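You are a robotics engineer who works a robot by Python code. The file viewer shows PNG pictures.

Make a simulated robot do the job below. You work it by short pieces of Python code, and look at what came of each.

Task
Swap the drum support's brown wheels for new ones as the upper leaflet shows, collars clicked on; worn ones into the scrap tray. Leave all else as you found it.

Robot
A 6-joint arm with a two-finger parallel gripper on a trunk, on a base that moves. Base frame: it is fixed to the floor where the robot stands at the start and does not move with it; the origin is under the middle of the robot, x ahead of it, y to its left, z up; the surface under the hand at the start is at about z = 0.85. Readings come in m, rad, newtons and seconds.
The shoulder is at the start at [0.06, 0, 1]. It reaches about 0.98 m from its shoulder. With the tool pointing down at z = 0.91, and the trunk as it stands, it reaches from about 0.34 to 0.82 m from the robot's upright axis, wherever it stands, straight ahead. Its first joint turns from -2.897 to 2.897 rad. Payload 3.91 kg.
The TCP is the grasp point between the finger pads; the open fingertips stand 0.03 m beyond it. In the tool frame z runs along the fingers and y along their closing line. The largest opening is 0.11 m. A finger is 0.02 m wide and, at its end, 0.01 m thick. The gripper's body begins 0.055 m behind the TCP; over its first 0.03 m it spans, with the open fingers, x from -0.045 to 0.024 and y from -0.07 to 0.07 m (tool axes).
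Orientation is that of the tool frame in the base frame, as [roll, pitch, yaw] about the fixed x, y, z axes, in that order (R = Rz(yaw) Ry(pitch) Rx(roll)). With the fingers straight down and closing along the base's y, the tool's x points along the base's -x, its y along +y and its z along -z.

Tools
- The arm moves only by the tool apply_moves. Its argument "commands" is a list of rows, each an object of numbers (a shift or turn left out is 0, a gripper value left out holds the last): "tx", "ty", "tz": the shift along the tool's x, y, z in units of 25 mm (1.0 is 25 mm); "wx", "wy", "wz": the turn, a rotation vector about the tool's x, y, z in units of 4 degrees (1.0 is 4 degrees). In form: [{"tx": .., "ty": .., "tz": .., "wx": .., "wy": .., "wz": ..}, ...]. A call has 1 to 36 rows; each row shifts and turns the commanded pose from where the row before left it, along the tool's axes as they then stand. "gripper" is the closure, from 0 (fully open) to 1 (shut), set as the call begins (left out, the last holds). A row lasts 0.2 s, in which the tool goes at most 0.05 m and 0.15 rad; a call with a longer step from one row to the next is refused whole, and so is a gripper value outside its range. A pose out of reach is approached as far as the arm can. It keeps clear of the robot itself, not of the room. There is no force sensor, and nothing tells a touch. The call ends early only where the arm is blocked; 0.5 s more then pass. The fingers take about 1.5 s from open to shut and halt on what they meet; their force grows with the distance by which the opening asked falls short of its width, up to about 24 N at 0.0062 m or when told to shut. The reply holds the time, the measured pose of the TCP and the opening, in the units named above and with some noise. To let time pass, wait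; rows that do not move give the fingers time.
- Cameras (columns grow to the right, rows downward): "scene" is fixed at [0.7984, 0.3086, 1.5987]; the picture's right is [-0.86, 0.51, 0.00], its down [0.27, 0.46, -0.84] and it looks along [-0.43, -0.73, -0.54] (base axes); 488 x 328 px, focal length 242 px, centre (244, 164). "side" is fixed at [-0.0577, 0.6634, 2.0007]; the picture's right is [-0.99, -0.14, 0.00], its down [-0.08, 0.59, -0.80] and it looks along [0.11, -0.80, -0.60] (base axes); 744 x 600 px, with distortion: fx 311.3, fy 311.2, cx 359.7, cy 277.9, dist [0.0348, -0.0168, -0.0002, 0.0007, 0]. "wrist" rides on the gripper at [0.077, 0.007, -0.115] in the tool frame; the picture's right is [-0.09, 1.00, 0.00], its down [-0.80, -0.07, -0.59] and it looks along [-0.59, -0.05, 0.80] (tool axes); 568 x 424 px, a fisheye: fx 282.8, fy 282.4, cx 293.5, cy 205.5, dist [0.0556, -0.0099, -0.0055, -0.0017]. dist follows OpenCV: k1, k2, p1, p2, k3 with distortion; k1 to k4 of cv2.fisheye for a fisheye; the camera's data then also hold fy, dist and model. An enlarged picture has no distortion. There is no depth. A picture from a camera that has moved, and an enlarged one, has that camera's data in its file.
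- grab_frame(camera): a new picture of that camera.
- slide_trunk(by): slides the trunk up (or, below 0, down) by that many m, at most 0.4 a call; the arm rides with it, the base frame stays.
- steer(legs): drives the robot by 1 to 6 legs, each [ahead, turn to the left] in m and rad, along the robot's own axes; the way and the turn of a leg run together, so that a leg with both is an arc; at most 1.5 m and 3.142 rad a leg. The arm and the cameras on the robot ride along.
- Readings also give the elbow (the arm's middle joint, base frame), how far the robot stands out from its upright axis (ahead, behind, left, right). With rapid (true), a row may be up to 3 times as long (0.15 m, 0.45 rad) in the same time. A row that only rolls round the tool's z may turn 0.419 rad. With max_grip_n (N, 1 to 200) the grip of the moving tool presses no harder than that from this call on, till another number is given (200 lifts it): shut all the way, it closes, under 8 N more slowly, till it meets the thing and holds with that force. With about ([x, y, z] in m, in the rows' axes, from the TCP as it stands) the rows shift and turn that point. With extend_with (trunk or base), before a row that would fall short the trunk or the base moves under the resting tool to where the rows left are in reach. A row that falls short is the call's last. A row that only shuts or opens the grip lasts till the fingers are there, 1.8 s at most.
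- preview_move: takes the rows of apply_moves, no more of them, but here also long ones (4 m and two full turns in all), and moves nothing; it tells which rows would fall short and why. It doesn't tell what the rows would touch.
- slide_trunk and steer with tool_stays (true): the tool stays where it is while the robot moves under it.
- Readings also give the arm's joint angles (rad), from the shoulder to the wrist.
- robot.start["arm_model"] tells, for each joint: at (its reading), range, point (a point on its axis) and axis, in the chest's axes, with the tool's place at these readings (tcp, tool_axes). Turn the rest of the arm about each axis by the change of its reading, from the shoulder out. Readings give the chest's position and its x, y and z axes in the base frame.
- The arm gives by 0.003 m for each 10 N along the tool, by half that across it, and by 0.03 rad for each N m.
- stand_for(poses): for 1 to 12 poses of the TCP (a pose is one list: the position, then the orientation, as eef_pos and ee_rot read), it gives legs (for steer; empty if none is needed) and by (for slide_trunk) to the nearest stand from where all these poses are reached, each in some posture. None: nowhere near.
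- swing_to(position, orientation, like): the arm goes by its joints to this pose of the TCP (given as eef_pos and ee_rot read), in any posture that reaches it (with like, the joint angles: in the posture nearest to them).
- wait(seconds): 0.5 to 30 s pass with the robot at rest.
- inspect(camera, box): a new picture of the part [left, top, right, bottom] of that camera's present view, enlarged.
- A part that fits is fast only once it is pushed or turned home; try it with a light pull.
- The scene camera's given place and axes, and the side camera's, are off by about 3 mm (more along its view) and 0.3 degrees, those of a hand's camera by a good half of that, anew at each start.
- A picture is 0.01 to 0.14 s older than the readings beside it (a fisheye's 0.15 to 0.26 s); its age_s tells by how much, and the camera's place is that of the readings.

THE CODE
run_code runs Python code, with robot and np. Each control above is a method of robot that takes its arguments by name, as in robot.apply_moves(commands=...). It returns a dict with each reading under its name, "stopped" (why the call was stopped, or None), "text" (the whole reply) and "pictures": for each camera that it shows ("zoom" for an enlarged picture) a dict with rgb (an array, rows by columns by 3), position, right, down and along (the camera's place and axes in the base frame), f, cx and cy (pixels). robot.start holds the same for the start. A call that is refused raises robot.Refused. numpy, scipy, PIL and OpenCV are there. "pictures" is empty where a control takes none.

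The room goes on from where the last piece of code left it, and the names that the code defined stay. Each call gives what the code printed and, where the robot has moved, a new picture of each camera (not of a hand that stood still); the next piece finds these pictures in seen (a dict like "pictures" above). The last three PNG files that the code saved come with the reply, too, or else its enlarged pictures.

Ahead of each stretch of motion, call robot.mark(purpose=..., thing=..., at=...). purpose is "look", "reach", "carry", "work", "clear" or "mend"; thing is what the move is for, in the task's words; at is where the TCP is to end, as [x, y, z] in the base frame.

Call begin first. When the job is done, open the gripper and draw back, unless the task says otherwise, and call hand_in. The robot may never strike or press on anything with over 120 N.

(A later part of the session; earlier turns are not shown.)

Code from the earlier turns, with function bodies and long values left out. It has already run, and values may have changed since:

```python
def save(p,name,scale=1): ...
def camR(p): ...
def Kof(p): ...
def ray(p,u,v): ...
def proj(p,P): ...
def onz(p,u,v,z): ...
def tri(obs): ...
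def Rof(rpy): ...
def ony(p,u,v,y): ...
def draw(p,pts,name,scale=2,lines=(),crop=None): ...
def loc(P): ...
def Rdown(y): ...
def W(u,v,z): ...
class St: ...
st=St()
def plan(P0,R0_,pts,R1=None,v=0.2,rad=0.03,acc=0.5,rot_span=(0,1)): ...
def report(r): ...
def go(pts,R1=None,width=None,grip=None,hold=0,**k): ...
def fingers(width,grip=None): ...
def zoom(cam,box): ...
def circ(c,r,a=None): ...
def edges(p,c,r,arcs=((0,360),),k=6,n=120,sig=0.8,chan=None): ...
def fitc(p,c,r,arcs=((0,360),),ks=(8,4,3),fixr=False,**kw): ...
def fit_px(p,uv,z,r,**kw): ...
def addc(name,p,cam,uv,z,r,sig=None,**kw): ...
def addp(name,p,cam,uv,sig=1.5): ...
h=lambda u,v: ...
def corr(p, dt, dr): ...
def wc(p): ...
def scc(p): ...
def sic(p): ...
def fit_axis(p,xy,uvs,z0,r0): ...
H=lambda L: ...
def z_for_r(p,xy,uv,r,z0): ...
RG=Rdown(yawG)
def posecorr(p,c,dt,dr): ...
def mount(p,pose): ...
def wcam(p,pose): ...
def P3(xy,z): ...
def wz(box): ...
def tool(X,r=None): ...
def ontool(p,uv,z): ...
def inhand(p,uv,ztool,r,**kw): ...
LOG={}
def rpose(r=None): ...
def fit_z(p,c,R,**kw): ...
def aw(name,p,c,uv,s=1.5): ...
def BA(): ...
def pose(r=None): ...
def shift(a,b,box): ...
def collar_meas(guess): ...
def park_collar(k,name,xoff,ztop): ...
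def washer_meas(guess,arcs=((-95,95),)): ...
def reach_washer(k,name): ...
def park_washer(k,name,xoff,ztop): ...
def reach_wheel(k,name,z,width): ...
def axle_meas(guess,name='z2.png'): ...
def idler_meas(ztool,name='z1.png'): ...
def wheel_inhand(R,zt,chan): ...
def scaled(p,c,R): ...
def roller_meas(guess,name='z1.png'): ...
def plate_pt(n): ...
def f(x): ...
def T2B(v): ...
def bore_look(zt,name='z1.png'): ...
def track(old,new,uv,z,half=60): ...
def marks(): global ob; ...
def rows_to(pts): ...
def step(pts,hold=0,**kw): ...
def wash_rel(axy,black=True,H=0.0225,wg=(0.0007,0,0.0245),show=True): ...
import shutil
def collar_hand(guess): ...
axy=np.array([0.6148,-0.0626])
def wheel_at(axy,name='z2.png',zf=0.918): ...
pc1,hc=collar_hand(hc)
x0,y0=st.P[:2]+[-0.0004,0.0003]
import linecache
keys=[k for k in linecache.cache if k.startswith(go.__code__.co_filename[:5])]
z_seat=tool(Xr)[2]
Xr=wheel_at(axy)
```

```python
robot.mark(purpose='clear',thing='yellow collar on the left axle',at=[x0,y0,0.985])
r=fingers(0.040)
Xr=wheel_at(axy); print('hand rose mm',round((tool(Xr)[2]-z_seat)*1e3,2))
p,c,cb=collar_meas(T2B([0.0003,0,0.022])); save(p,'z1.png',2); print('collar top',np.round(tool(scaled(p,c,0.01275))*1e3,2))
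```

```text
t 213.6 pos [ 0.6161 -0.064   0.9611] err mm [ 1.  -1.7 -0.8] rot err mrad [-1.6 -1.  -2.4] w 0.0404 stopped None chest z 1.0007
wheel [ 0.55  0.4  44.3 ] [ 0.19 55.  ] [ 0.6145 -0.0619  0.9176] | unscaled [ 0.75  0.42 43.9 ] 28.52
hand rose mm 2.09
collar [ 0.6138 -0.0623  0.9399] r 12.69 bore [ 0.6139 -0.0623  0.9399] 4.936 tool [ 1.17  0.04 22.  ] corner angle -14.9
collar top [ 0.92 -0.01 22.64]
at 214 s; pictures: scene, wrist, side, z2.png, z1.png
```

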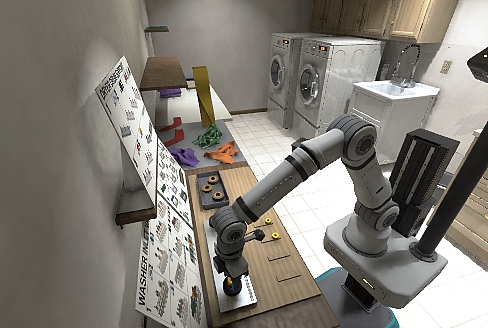

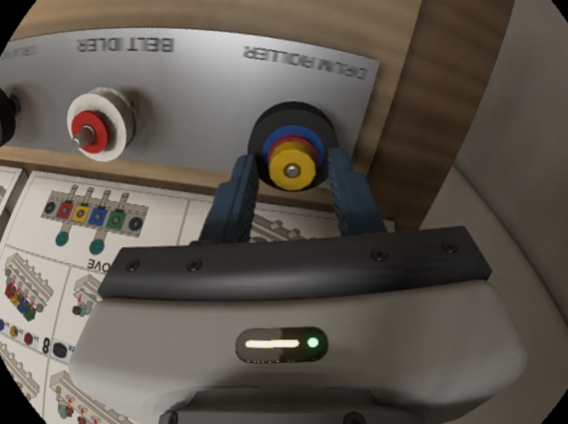

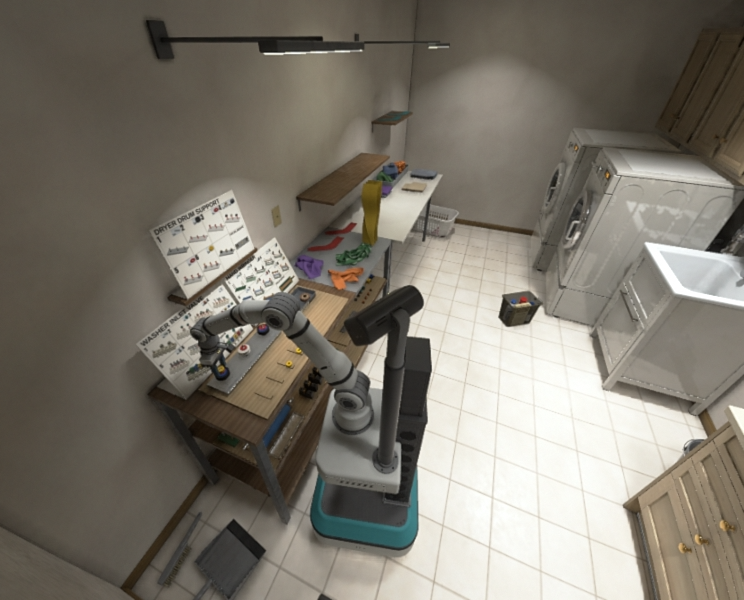

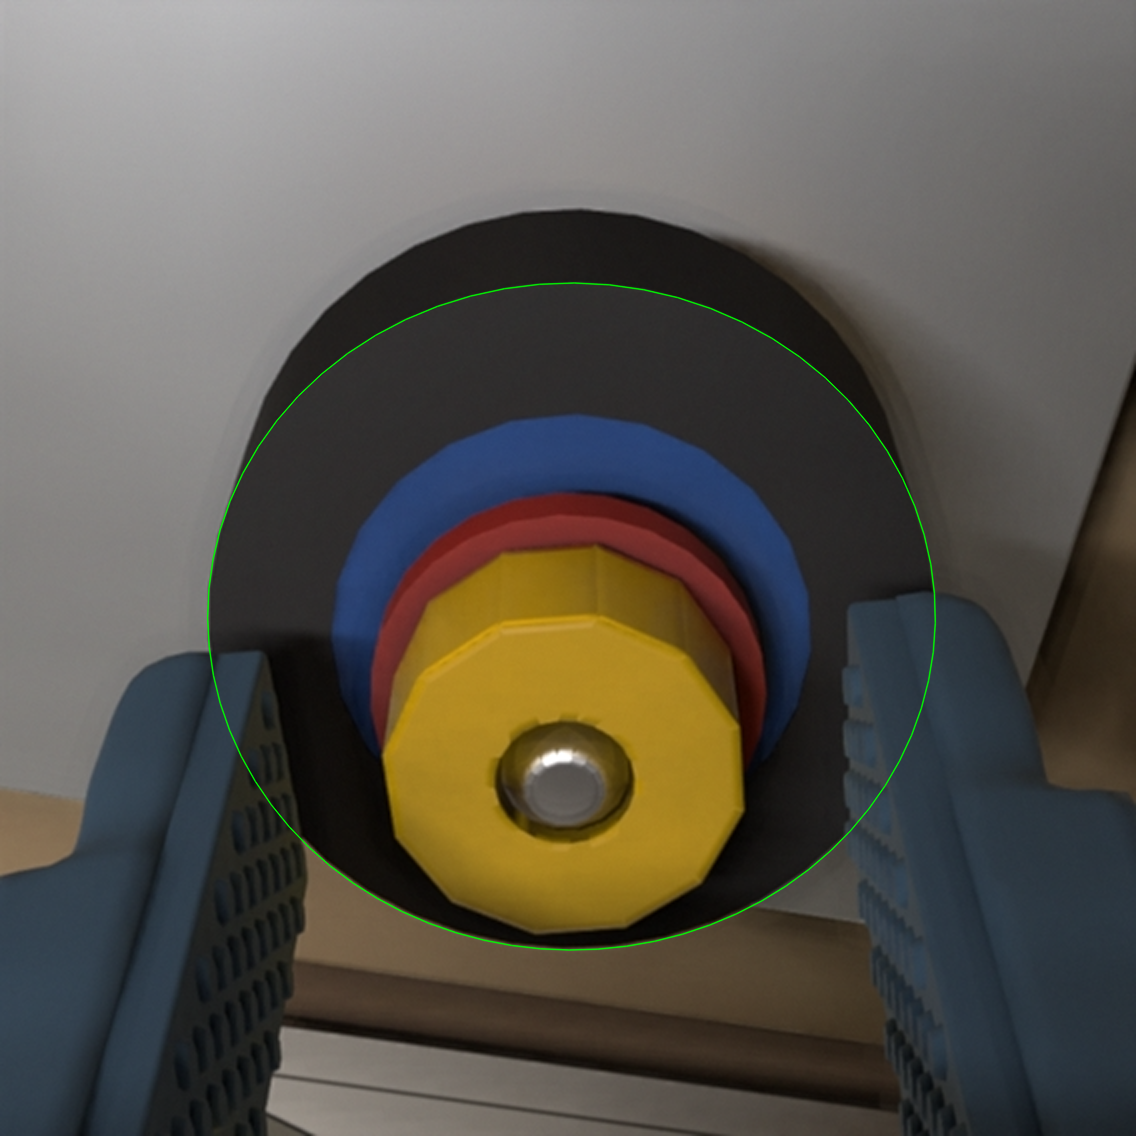

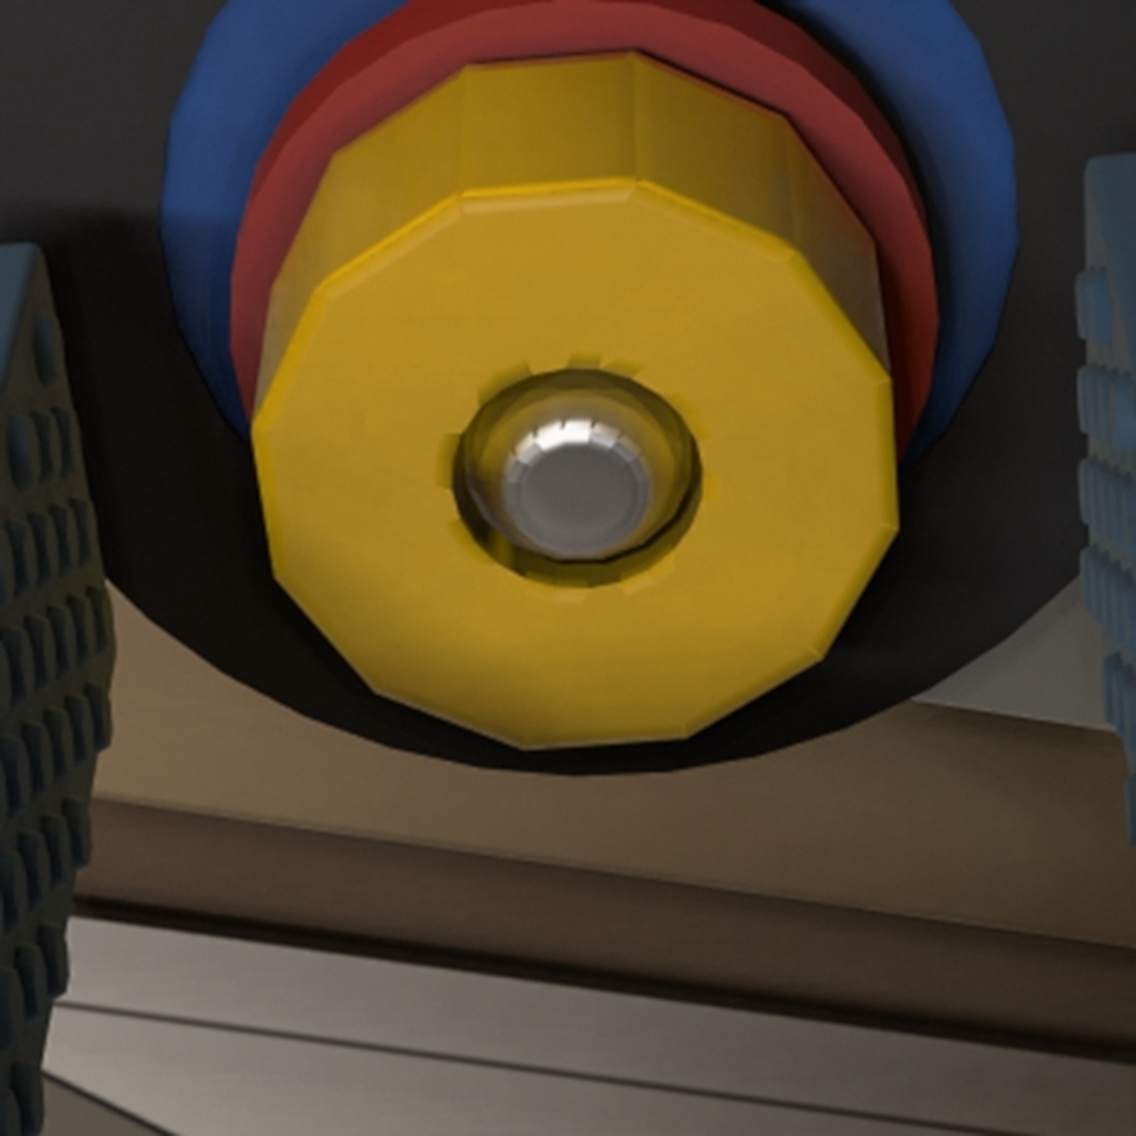

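```python
w=LOG['B','c']+[-0.0003,-0.0002,0]
robot.mark(purpose='reach',thing='yellow collar for the middle axle',at=[w[0],w[1],0.9002])
r=go([P3(st.P[:2],0.995),P3(w[:2],0.98),P3(w[:2],0.92),P3(w[:2],0.9002)],v=[0.12,0.22,0.12,0.06],rad=[0.016,0.05,0.001],hold=2)
p,c,cb=collar_meas(w); draw(p,[],'z1.png',2,[circ(*c[:2]),circ(*cb[:2])]); hc=tool(scaled(p,c,0.01275)); print(np.round(hc*1e3,2))
```

```text
t 216.8 pos [ 0.3701 -0.1699  0.8999] err mm [ 1.  -0.2 -0.3] rot err mrad [-1.6 -1.  -2.4] w 0.0404 stopped None chest z 1.0006
collar [ 0.3703 -0.1699  0.8797] r 12.774 bore [ 0.3704 -0.1699  0.8797] 4.964 tool [-1.26 -0.22 20.5 ] corner angle 14.5
[-0.99 -0.23 20.25]
at 217 s; pictures: scene, wrist, side, z1.png
```

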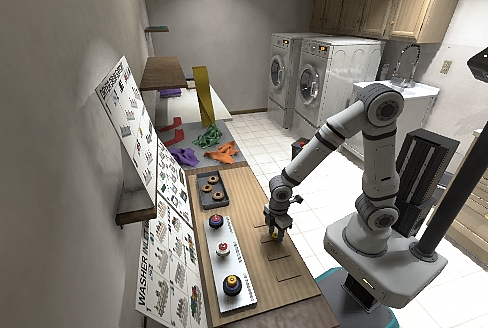

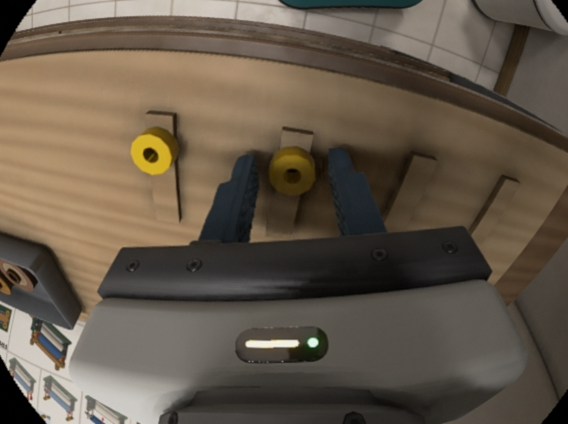

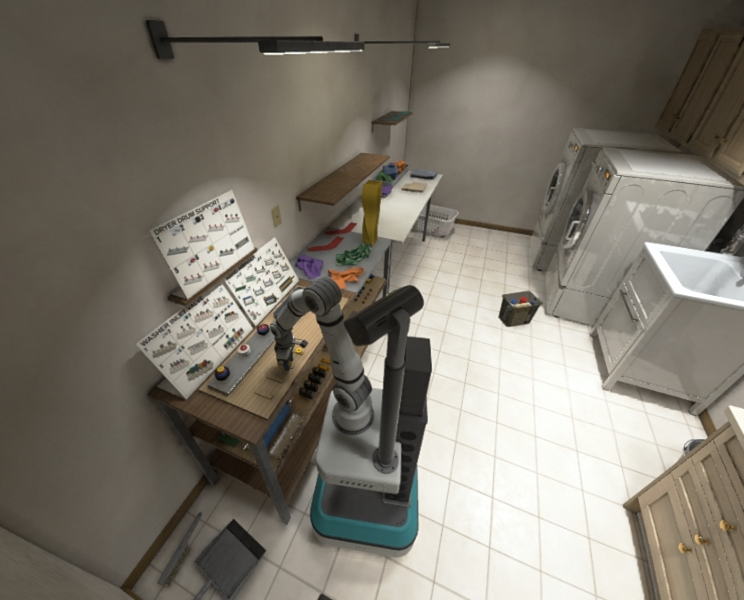

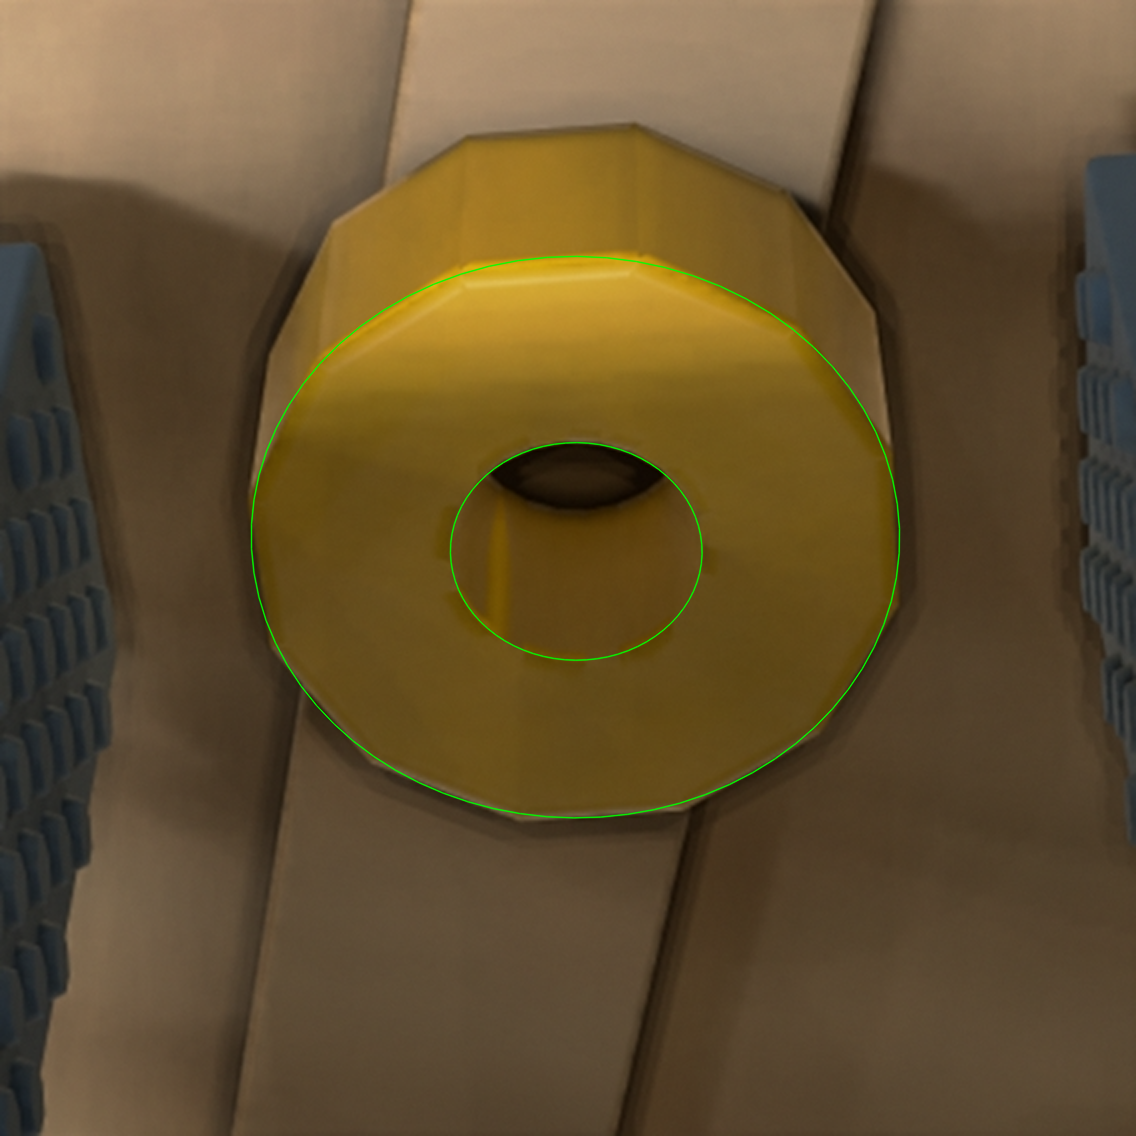

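```python
fingers(0.0)
pc0,hc=collar_hand([-0.0011,0,0.0203])
assert abs(hc[0])<0.003 and abs(hc[1])<0.001
axy=np.array([0.5791,-0.1930])
xy=axy-(RG@hc)[:2]; print(xy)
robot.mark(purpose='carry',thing='yellow collar onto the middle axle',at=[xy[0],xy[1],0.9602])
r=go([P3(st.P[:2],0.985),P3(xy,1.0),P3(xy,0.9755)],v=[0.15,0.22,0.07],rad=[0.05,0.018],hold=3)
def idler_at(axy,name='z2.png',zf=0.918,R=0.02485):
    G=wz([225,80,361,216])
    cr=fitc(G,P3(axy,zf),0.0249,arcs=((92,268),),ks=(12,8,4,3)); Xr=scaled(G,cr,R)
    cw=fitc(G,P3(axy,zf+0.0085),0.0149,arcs=((105,255),),ks=(8,4,3),chan=(-1,0,0))
    print('idler',np.round(tool(Xr)*1e3,2),np.round(cr[2:],2),Xr.round(5),'| unscaled',np.round(tool(cr[0])*1e3,2),round(cr[1]*1e3,2),'washer',np.round(tool(cw[0])*1e3,2),round(cw[1]*1e3,2)); draw(G,[],name,2,[circ(*cr[:2]),circ(*cw[:2])]); return Xr
Xr=idler_at(axy); pc1,hc=collar_hand(hc)
```

```text
t 217.6 pos [ 0.3703 -0.17    0.8998] err mm [ 1.2 -0.3 -0.4] rot err mrad [-1.6 -1.  -2.4] w 0.0245 stopped None chest z 1.0006
collar [-0.99  0.   20.3 ] r 12.774 bore [-1.13  0.02 20.3 ] 4.962
[ 0.578 -0.193]
t 220.5 pos [ 0.5797 -0.192   0.9758] err mm [1.7 1.  0.3] rot err mrad [-1.6 -1.  -2.4] w 0.0245 stopped None chest z 1.0006
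idler [-1.29  0.09 56.09] [ 0.12 57.  ] [ 0.5793 -0.1929  0.9194] | unscaled [-1.95  0.03 57.5 ] 25.06 washer [-1.4   0.24 49.  ] 14.99
collar [-0.92 -0.05 20.3 ] r 12.762 bore [-1.08  0.02 20.3 ] 4.955
at 221 s; pictures: scene, wrist, side, z2.png, z1.png
```

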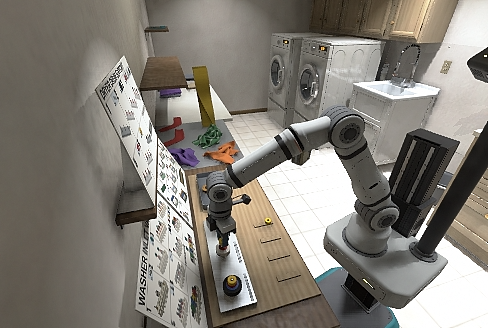

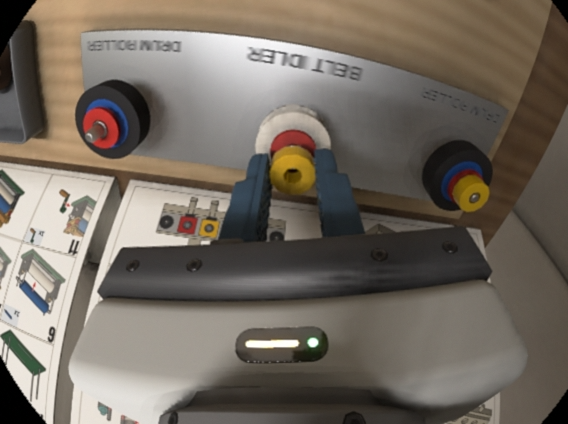

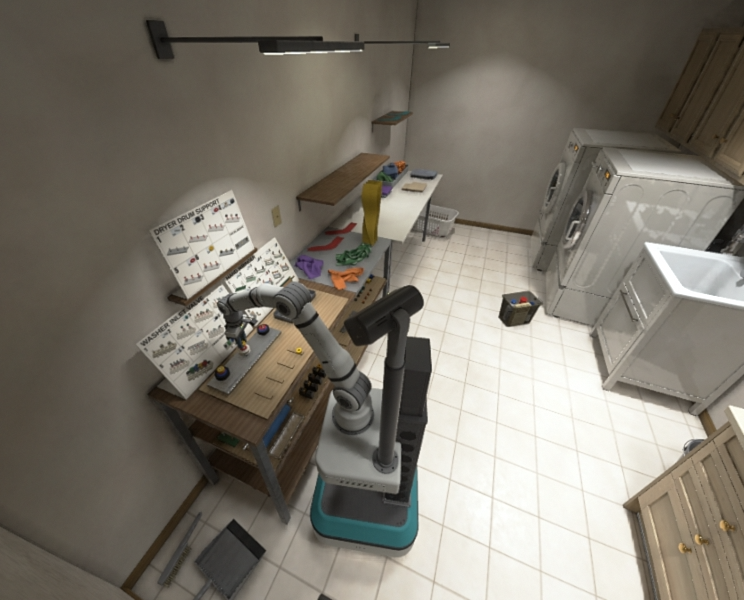

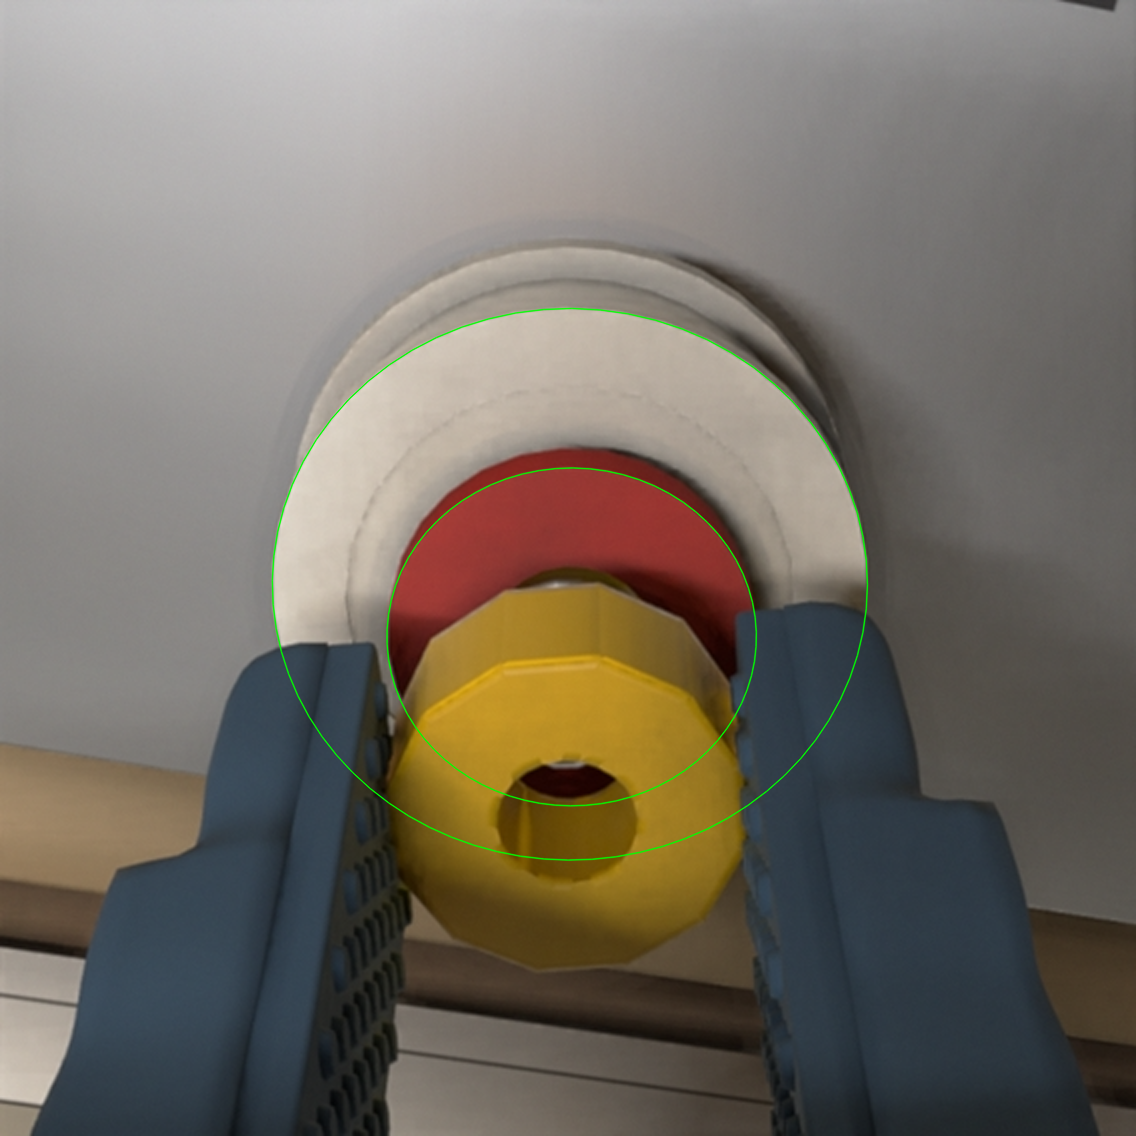

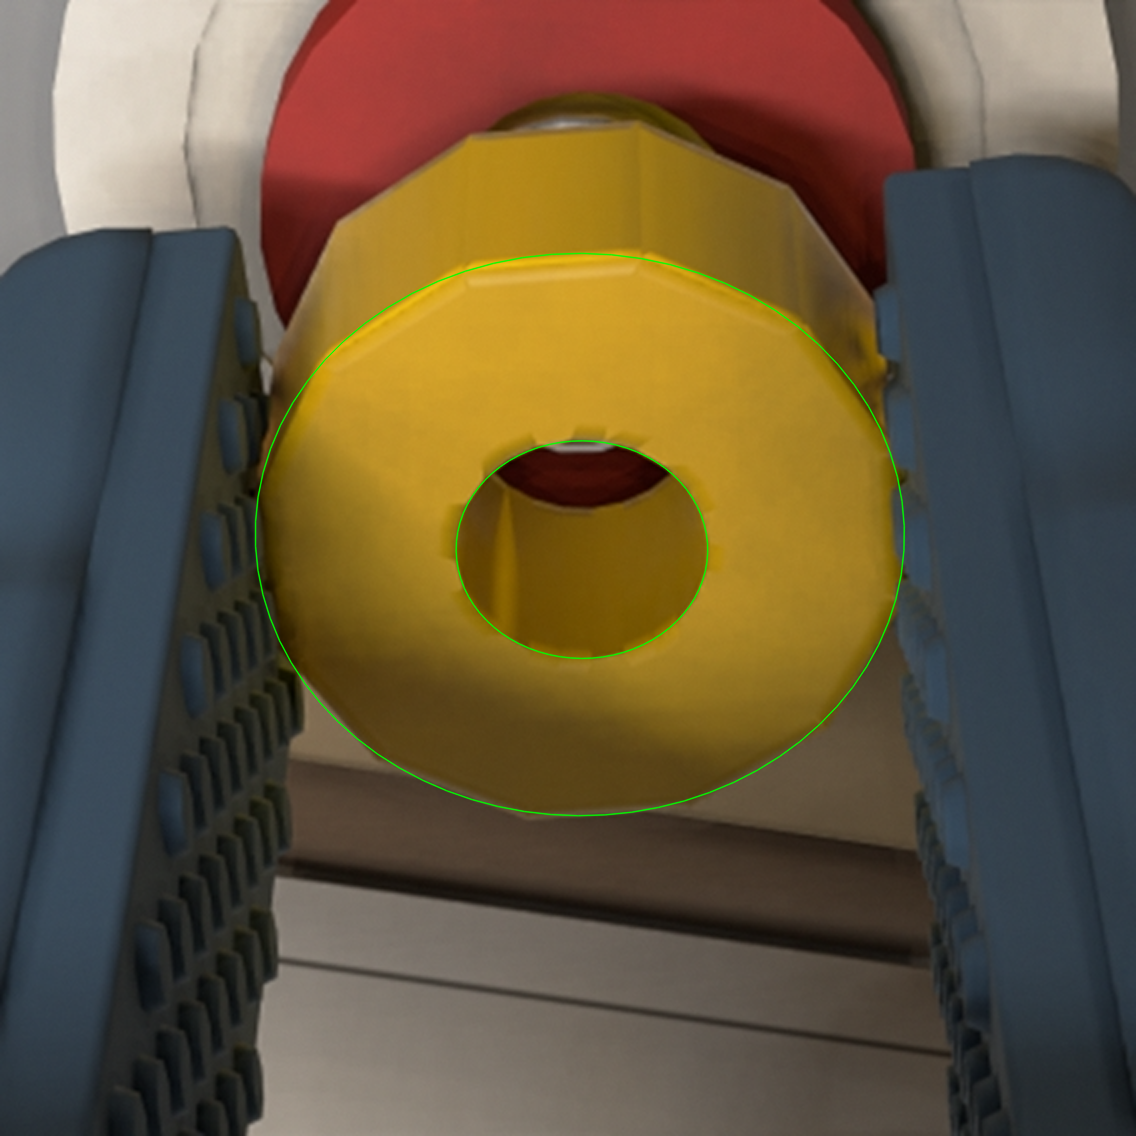

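```python
x0,y0=st.P[:2]+[0.0002,-0.0001]
robot.mark(purpose='work',thing='click the yellow collar onto the middle axle',at=[x0,y0,0.9597])
r=go([np.array([x0,y0,0.962]),np.array([x0,y0,0.9510])],v=[0.03,0.02],rad=0.001,hold=3)
Xr=idler_at(axy,zf=0.9095); pc3,hc3=collar_hand(hc); z_seat=tool(Xr)[2]; print('collar top above idler face',round((z_seat-hc[2])*1e3,2))
```

```text
t 222.4 pos [ 0.579  -0.1935  0.9596] err mm [ 0.8 -0.4  8.6] rot err mrad [-3.5 -7.  -2.4] w 0.0245 stopped None chest z 0.9999
idler [-0.63  0.37 40.05] [ 0.13 54.  ] [ 0.5788 -0.1928  0.911 ] | unscaled [-1.36  0.3  41.5 ] 25.08 washer [-0.83  0.46 33.  ] 15.05
collar [-0.95 -0.17 20.3 ] r 12.676 bore [-1.19 -0.01 20.3 ] 4.952
collar top above idler face 19.75
at 222 s; pictures: scene, wrist, side, z2.png, z1.png
```

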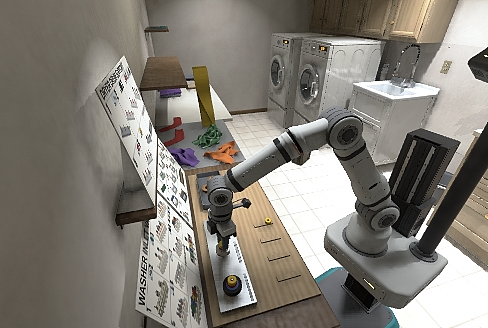

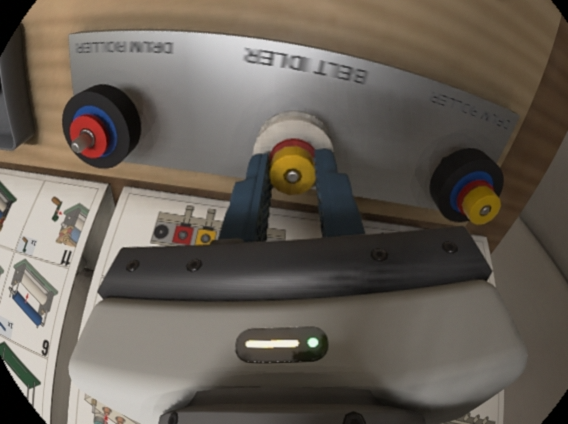

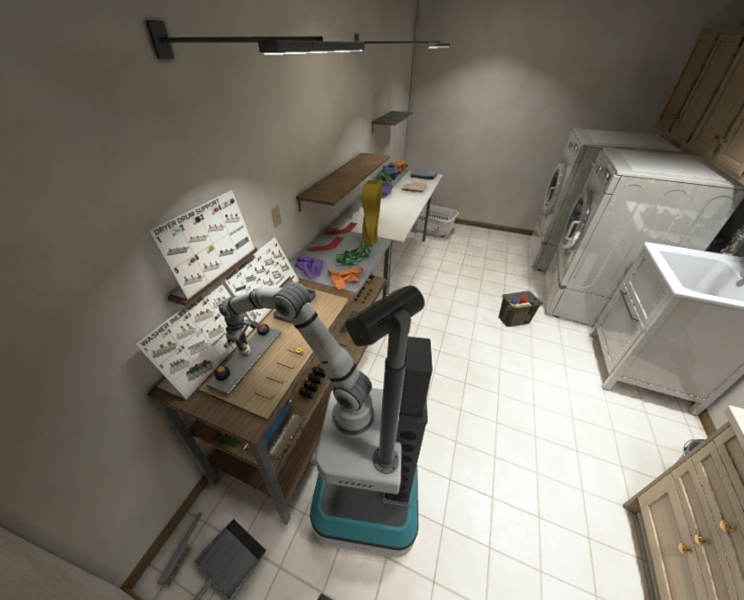

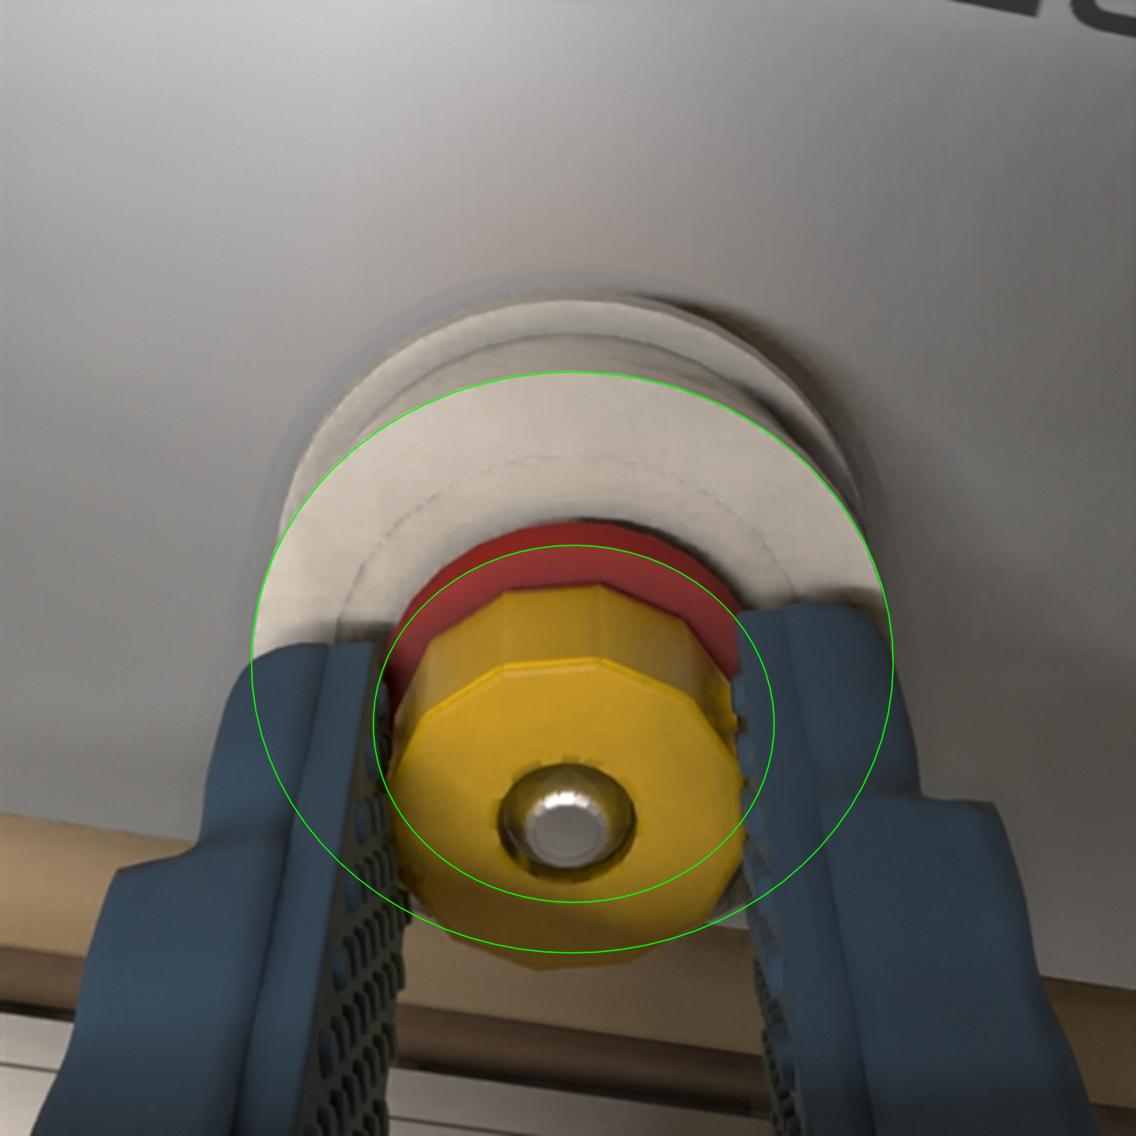

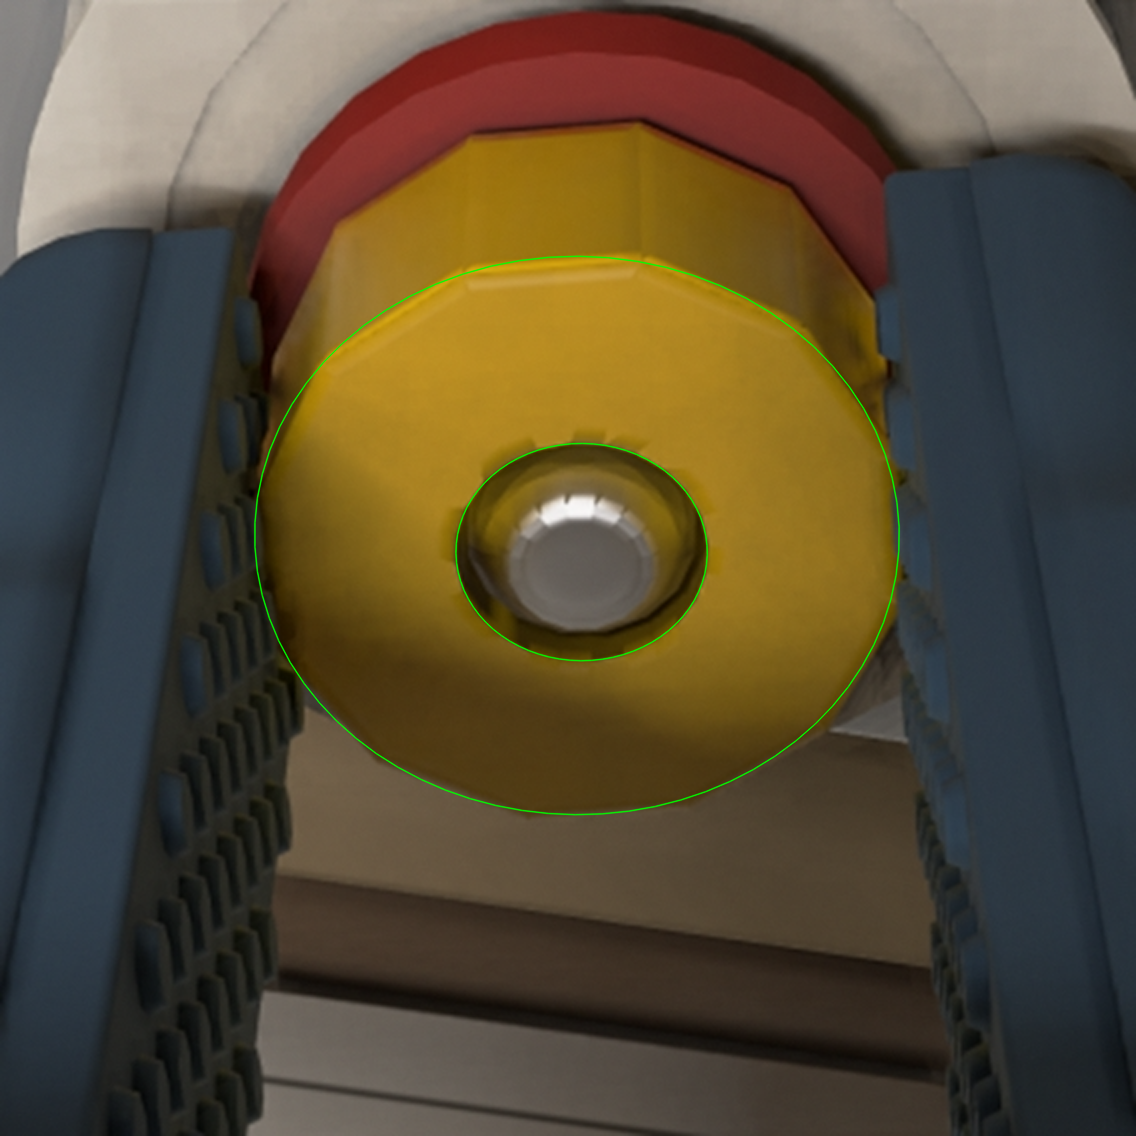

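```python
r=go([np.array([x0,y0,0.9611])],v=0.025,hold=3)
Xr=idler_at(axy,zf=0.9196); pc4,hc4=collar_hand(hc); lift=(tool(Xr)[2]-z_seat)*1e3; print('lift mm',round(lift,2), 'apparent idler z',Xr[2]); shutil.copy('z1.png','z3.png')
if lift<0.35 and Xr[2]>0.9204:
    robot.mark(purpose='clear',thing='yellow collar on the middle axle',at=[x0,y0,0.985])
    r=fingers(0.040)
    Xr=idler_at(axy); print('hand rose mm',round((tool(Xr)[2]-z_seat)*1e3,2))
    p,c,cb=collar_meas(T2B([-0.001,0,0.022])); save(p,'z1.png',2); print('collar top',np.round(tool(scaled(p,c,0.01275))*1e3,2))
```

```text
t 223.7 pos [ 0.5792 -0.1936  0.9596] err mm [ 1.  -0.5 -1.5] rot err mrad [-1.6 -5.  -4.4] w 0.0245 stopped None chest z 0.9994
idler [-0.75  0.34 40.44] [ 0.12 52.  ] [ 0.5789 -0.1928  0.9207] | unscaled [-1.29  0.29 41.5 ] 25.02 washer [-0.76  0.47 33.  ] 15.01
collar [-0.95 -0.16 20.3 ] r 12.674 bore [-1.2 -0.  20.3] 4.952
lift mm 0.39 apparent idler z 0.9206574302506013
at 224 s; pictures: scene, wrist, side, z2.png, z1.png, z3.png
```

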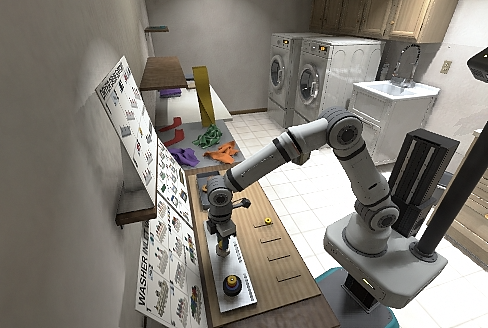

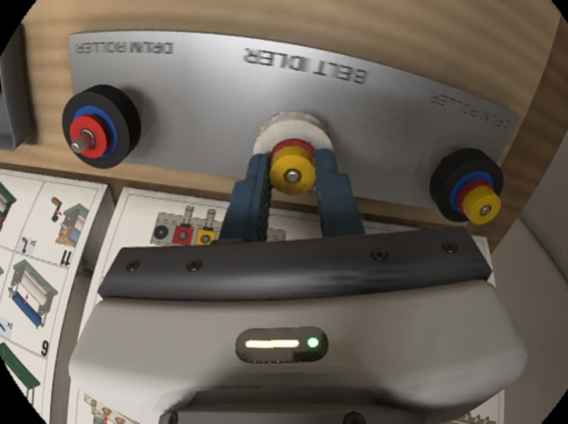

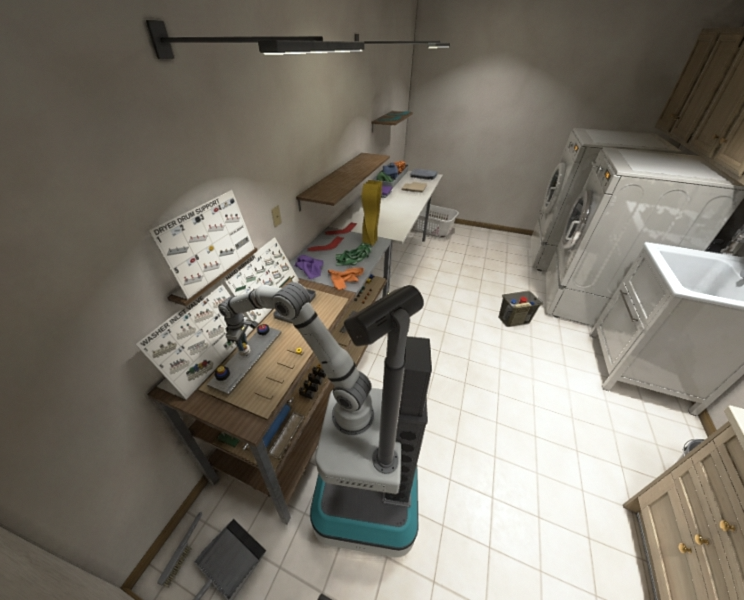

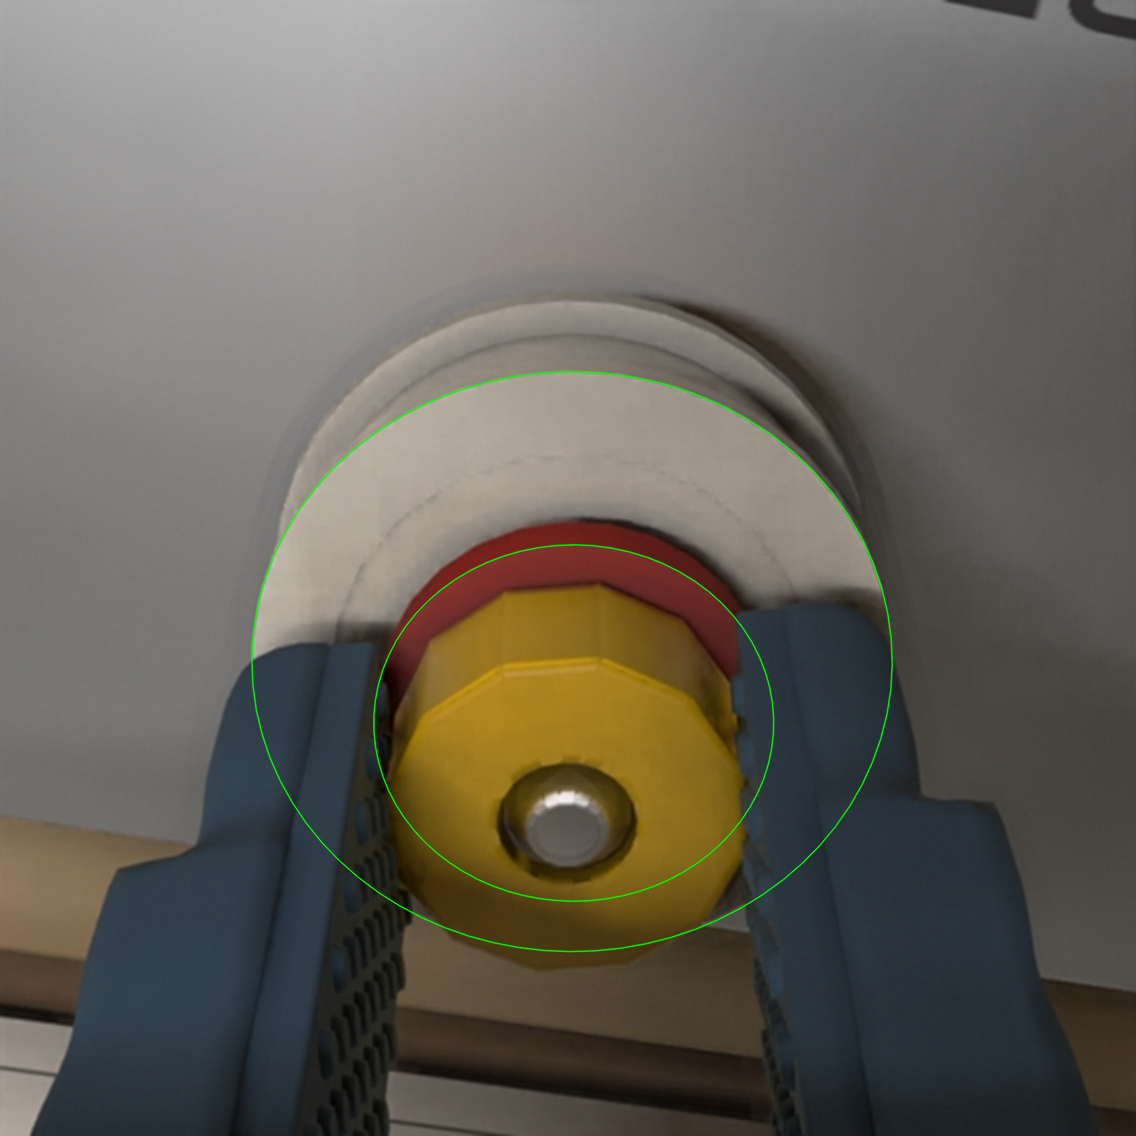

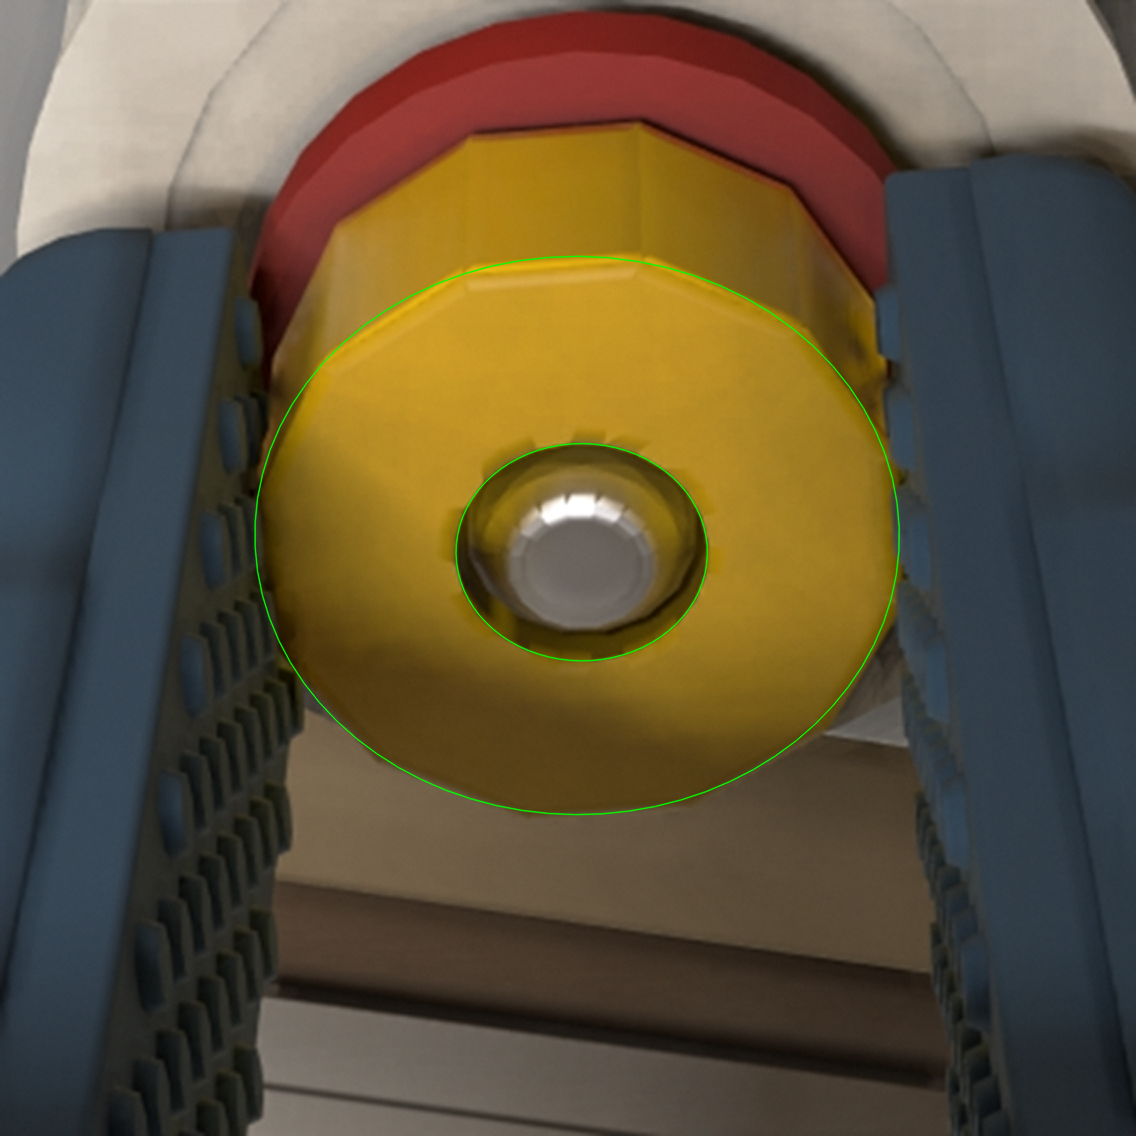

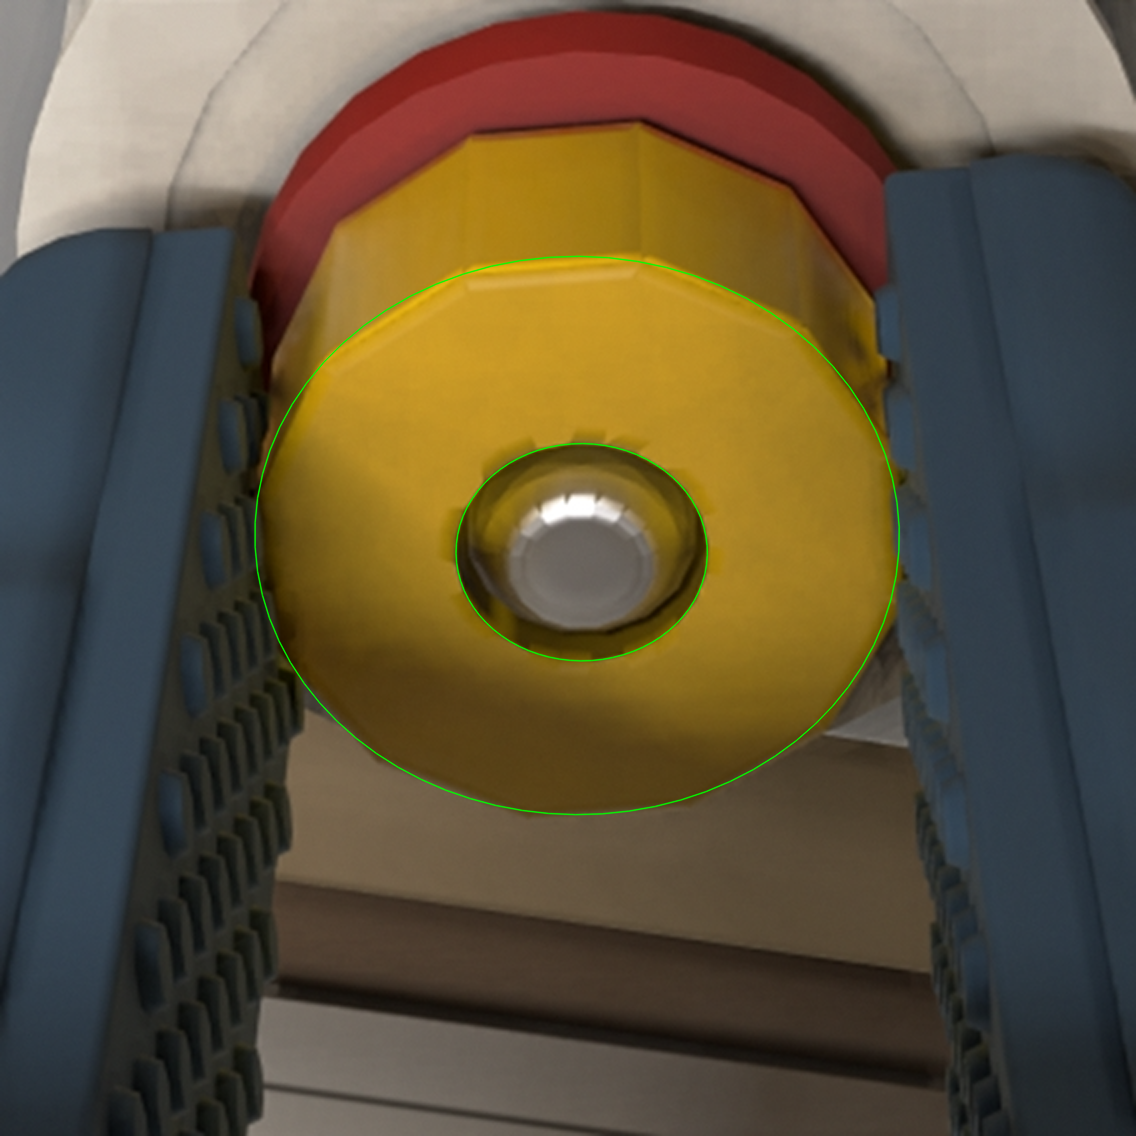

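```python
robot.mark(purpose='clear',thing='yellow collar on the middle axle',at=[x0,y0,0.985])
r=fingers(0.040)
Xr=idler_at(axy); print('hand rose mm',round((tool(Xr)[2]-z_seat)*1e3,2))
p,c,cb=collar_meas(T2B([-0.001,0,0.022])); save(p,'z1.png',2); print('collar top',np.round(tool(scaled(p,c,0.01275))*1e3,2))
```

```text
t 224.5 pos [ 0.5802 -0.1928  0.9617] err mm [2.  0.3 0.6] rot err mrad [-1.6 -5.  -4.4] w 0.0408 stopped None chest z 0.9995
idler [-0.45  0.38 41.86] [ 0.11 51.  ] [ 0.5786 -0.1927  0.9192] | unscaled [-1.08  0.33 43.1 ] 25.05 washer [-0.52  0.53 34.6 ] 14.98
hand rose mm 1.81
collar [ 0.5791 -0.1931  0.9391] r 12.723 bore [ 0.5793 -0.1931  0.9391] 4.97 tool [-1.09  0.04 22.  ] corner angle 14.9
collar top [-1.06  0.03 22.29]
at 225 s; pictures: scene, wrist, side, z2.png, z1.png
```

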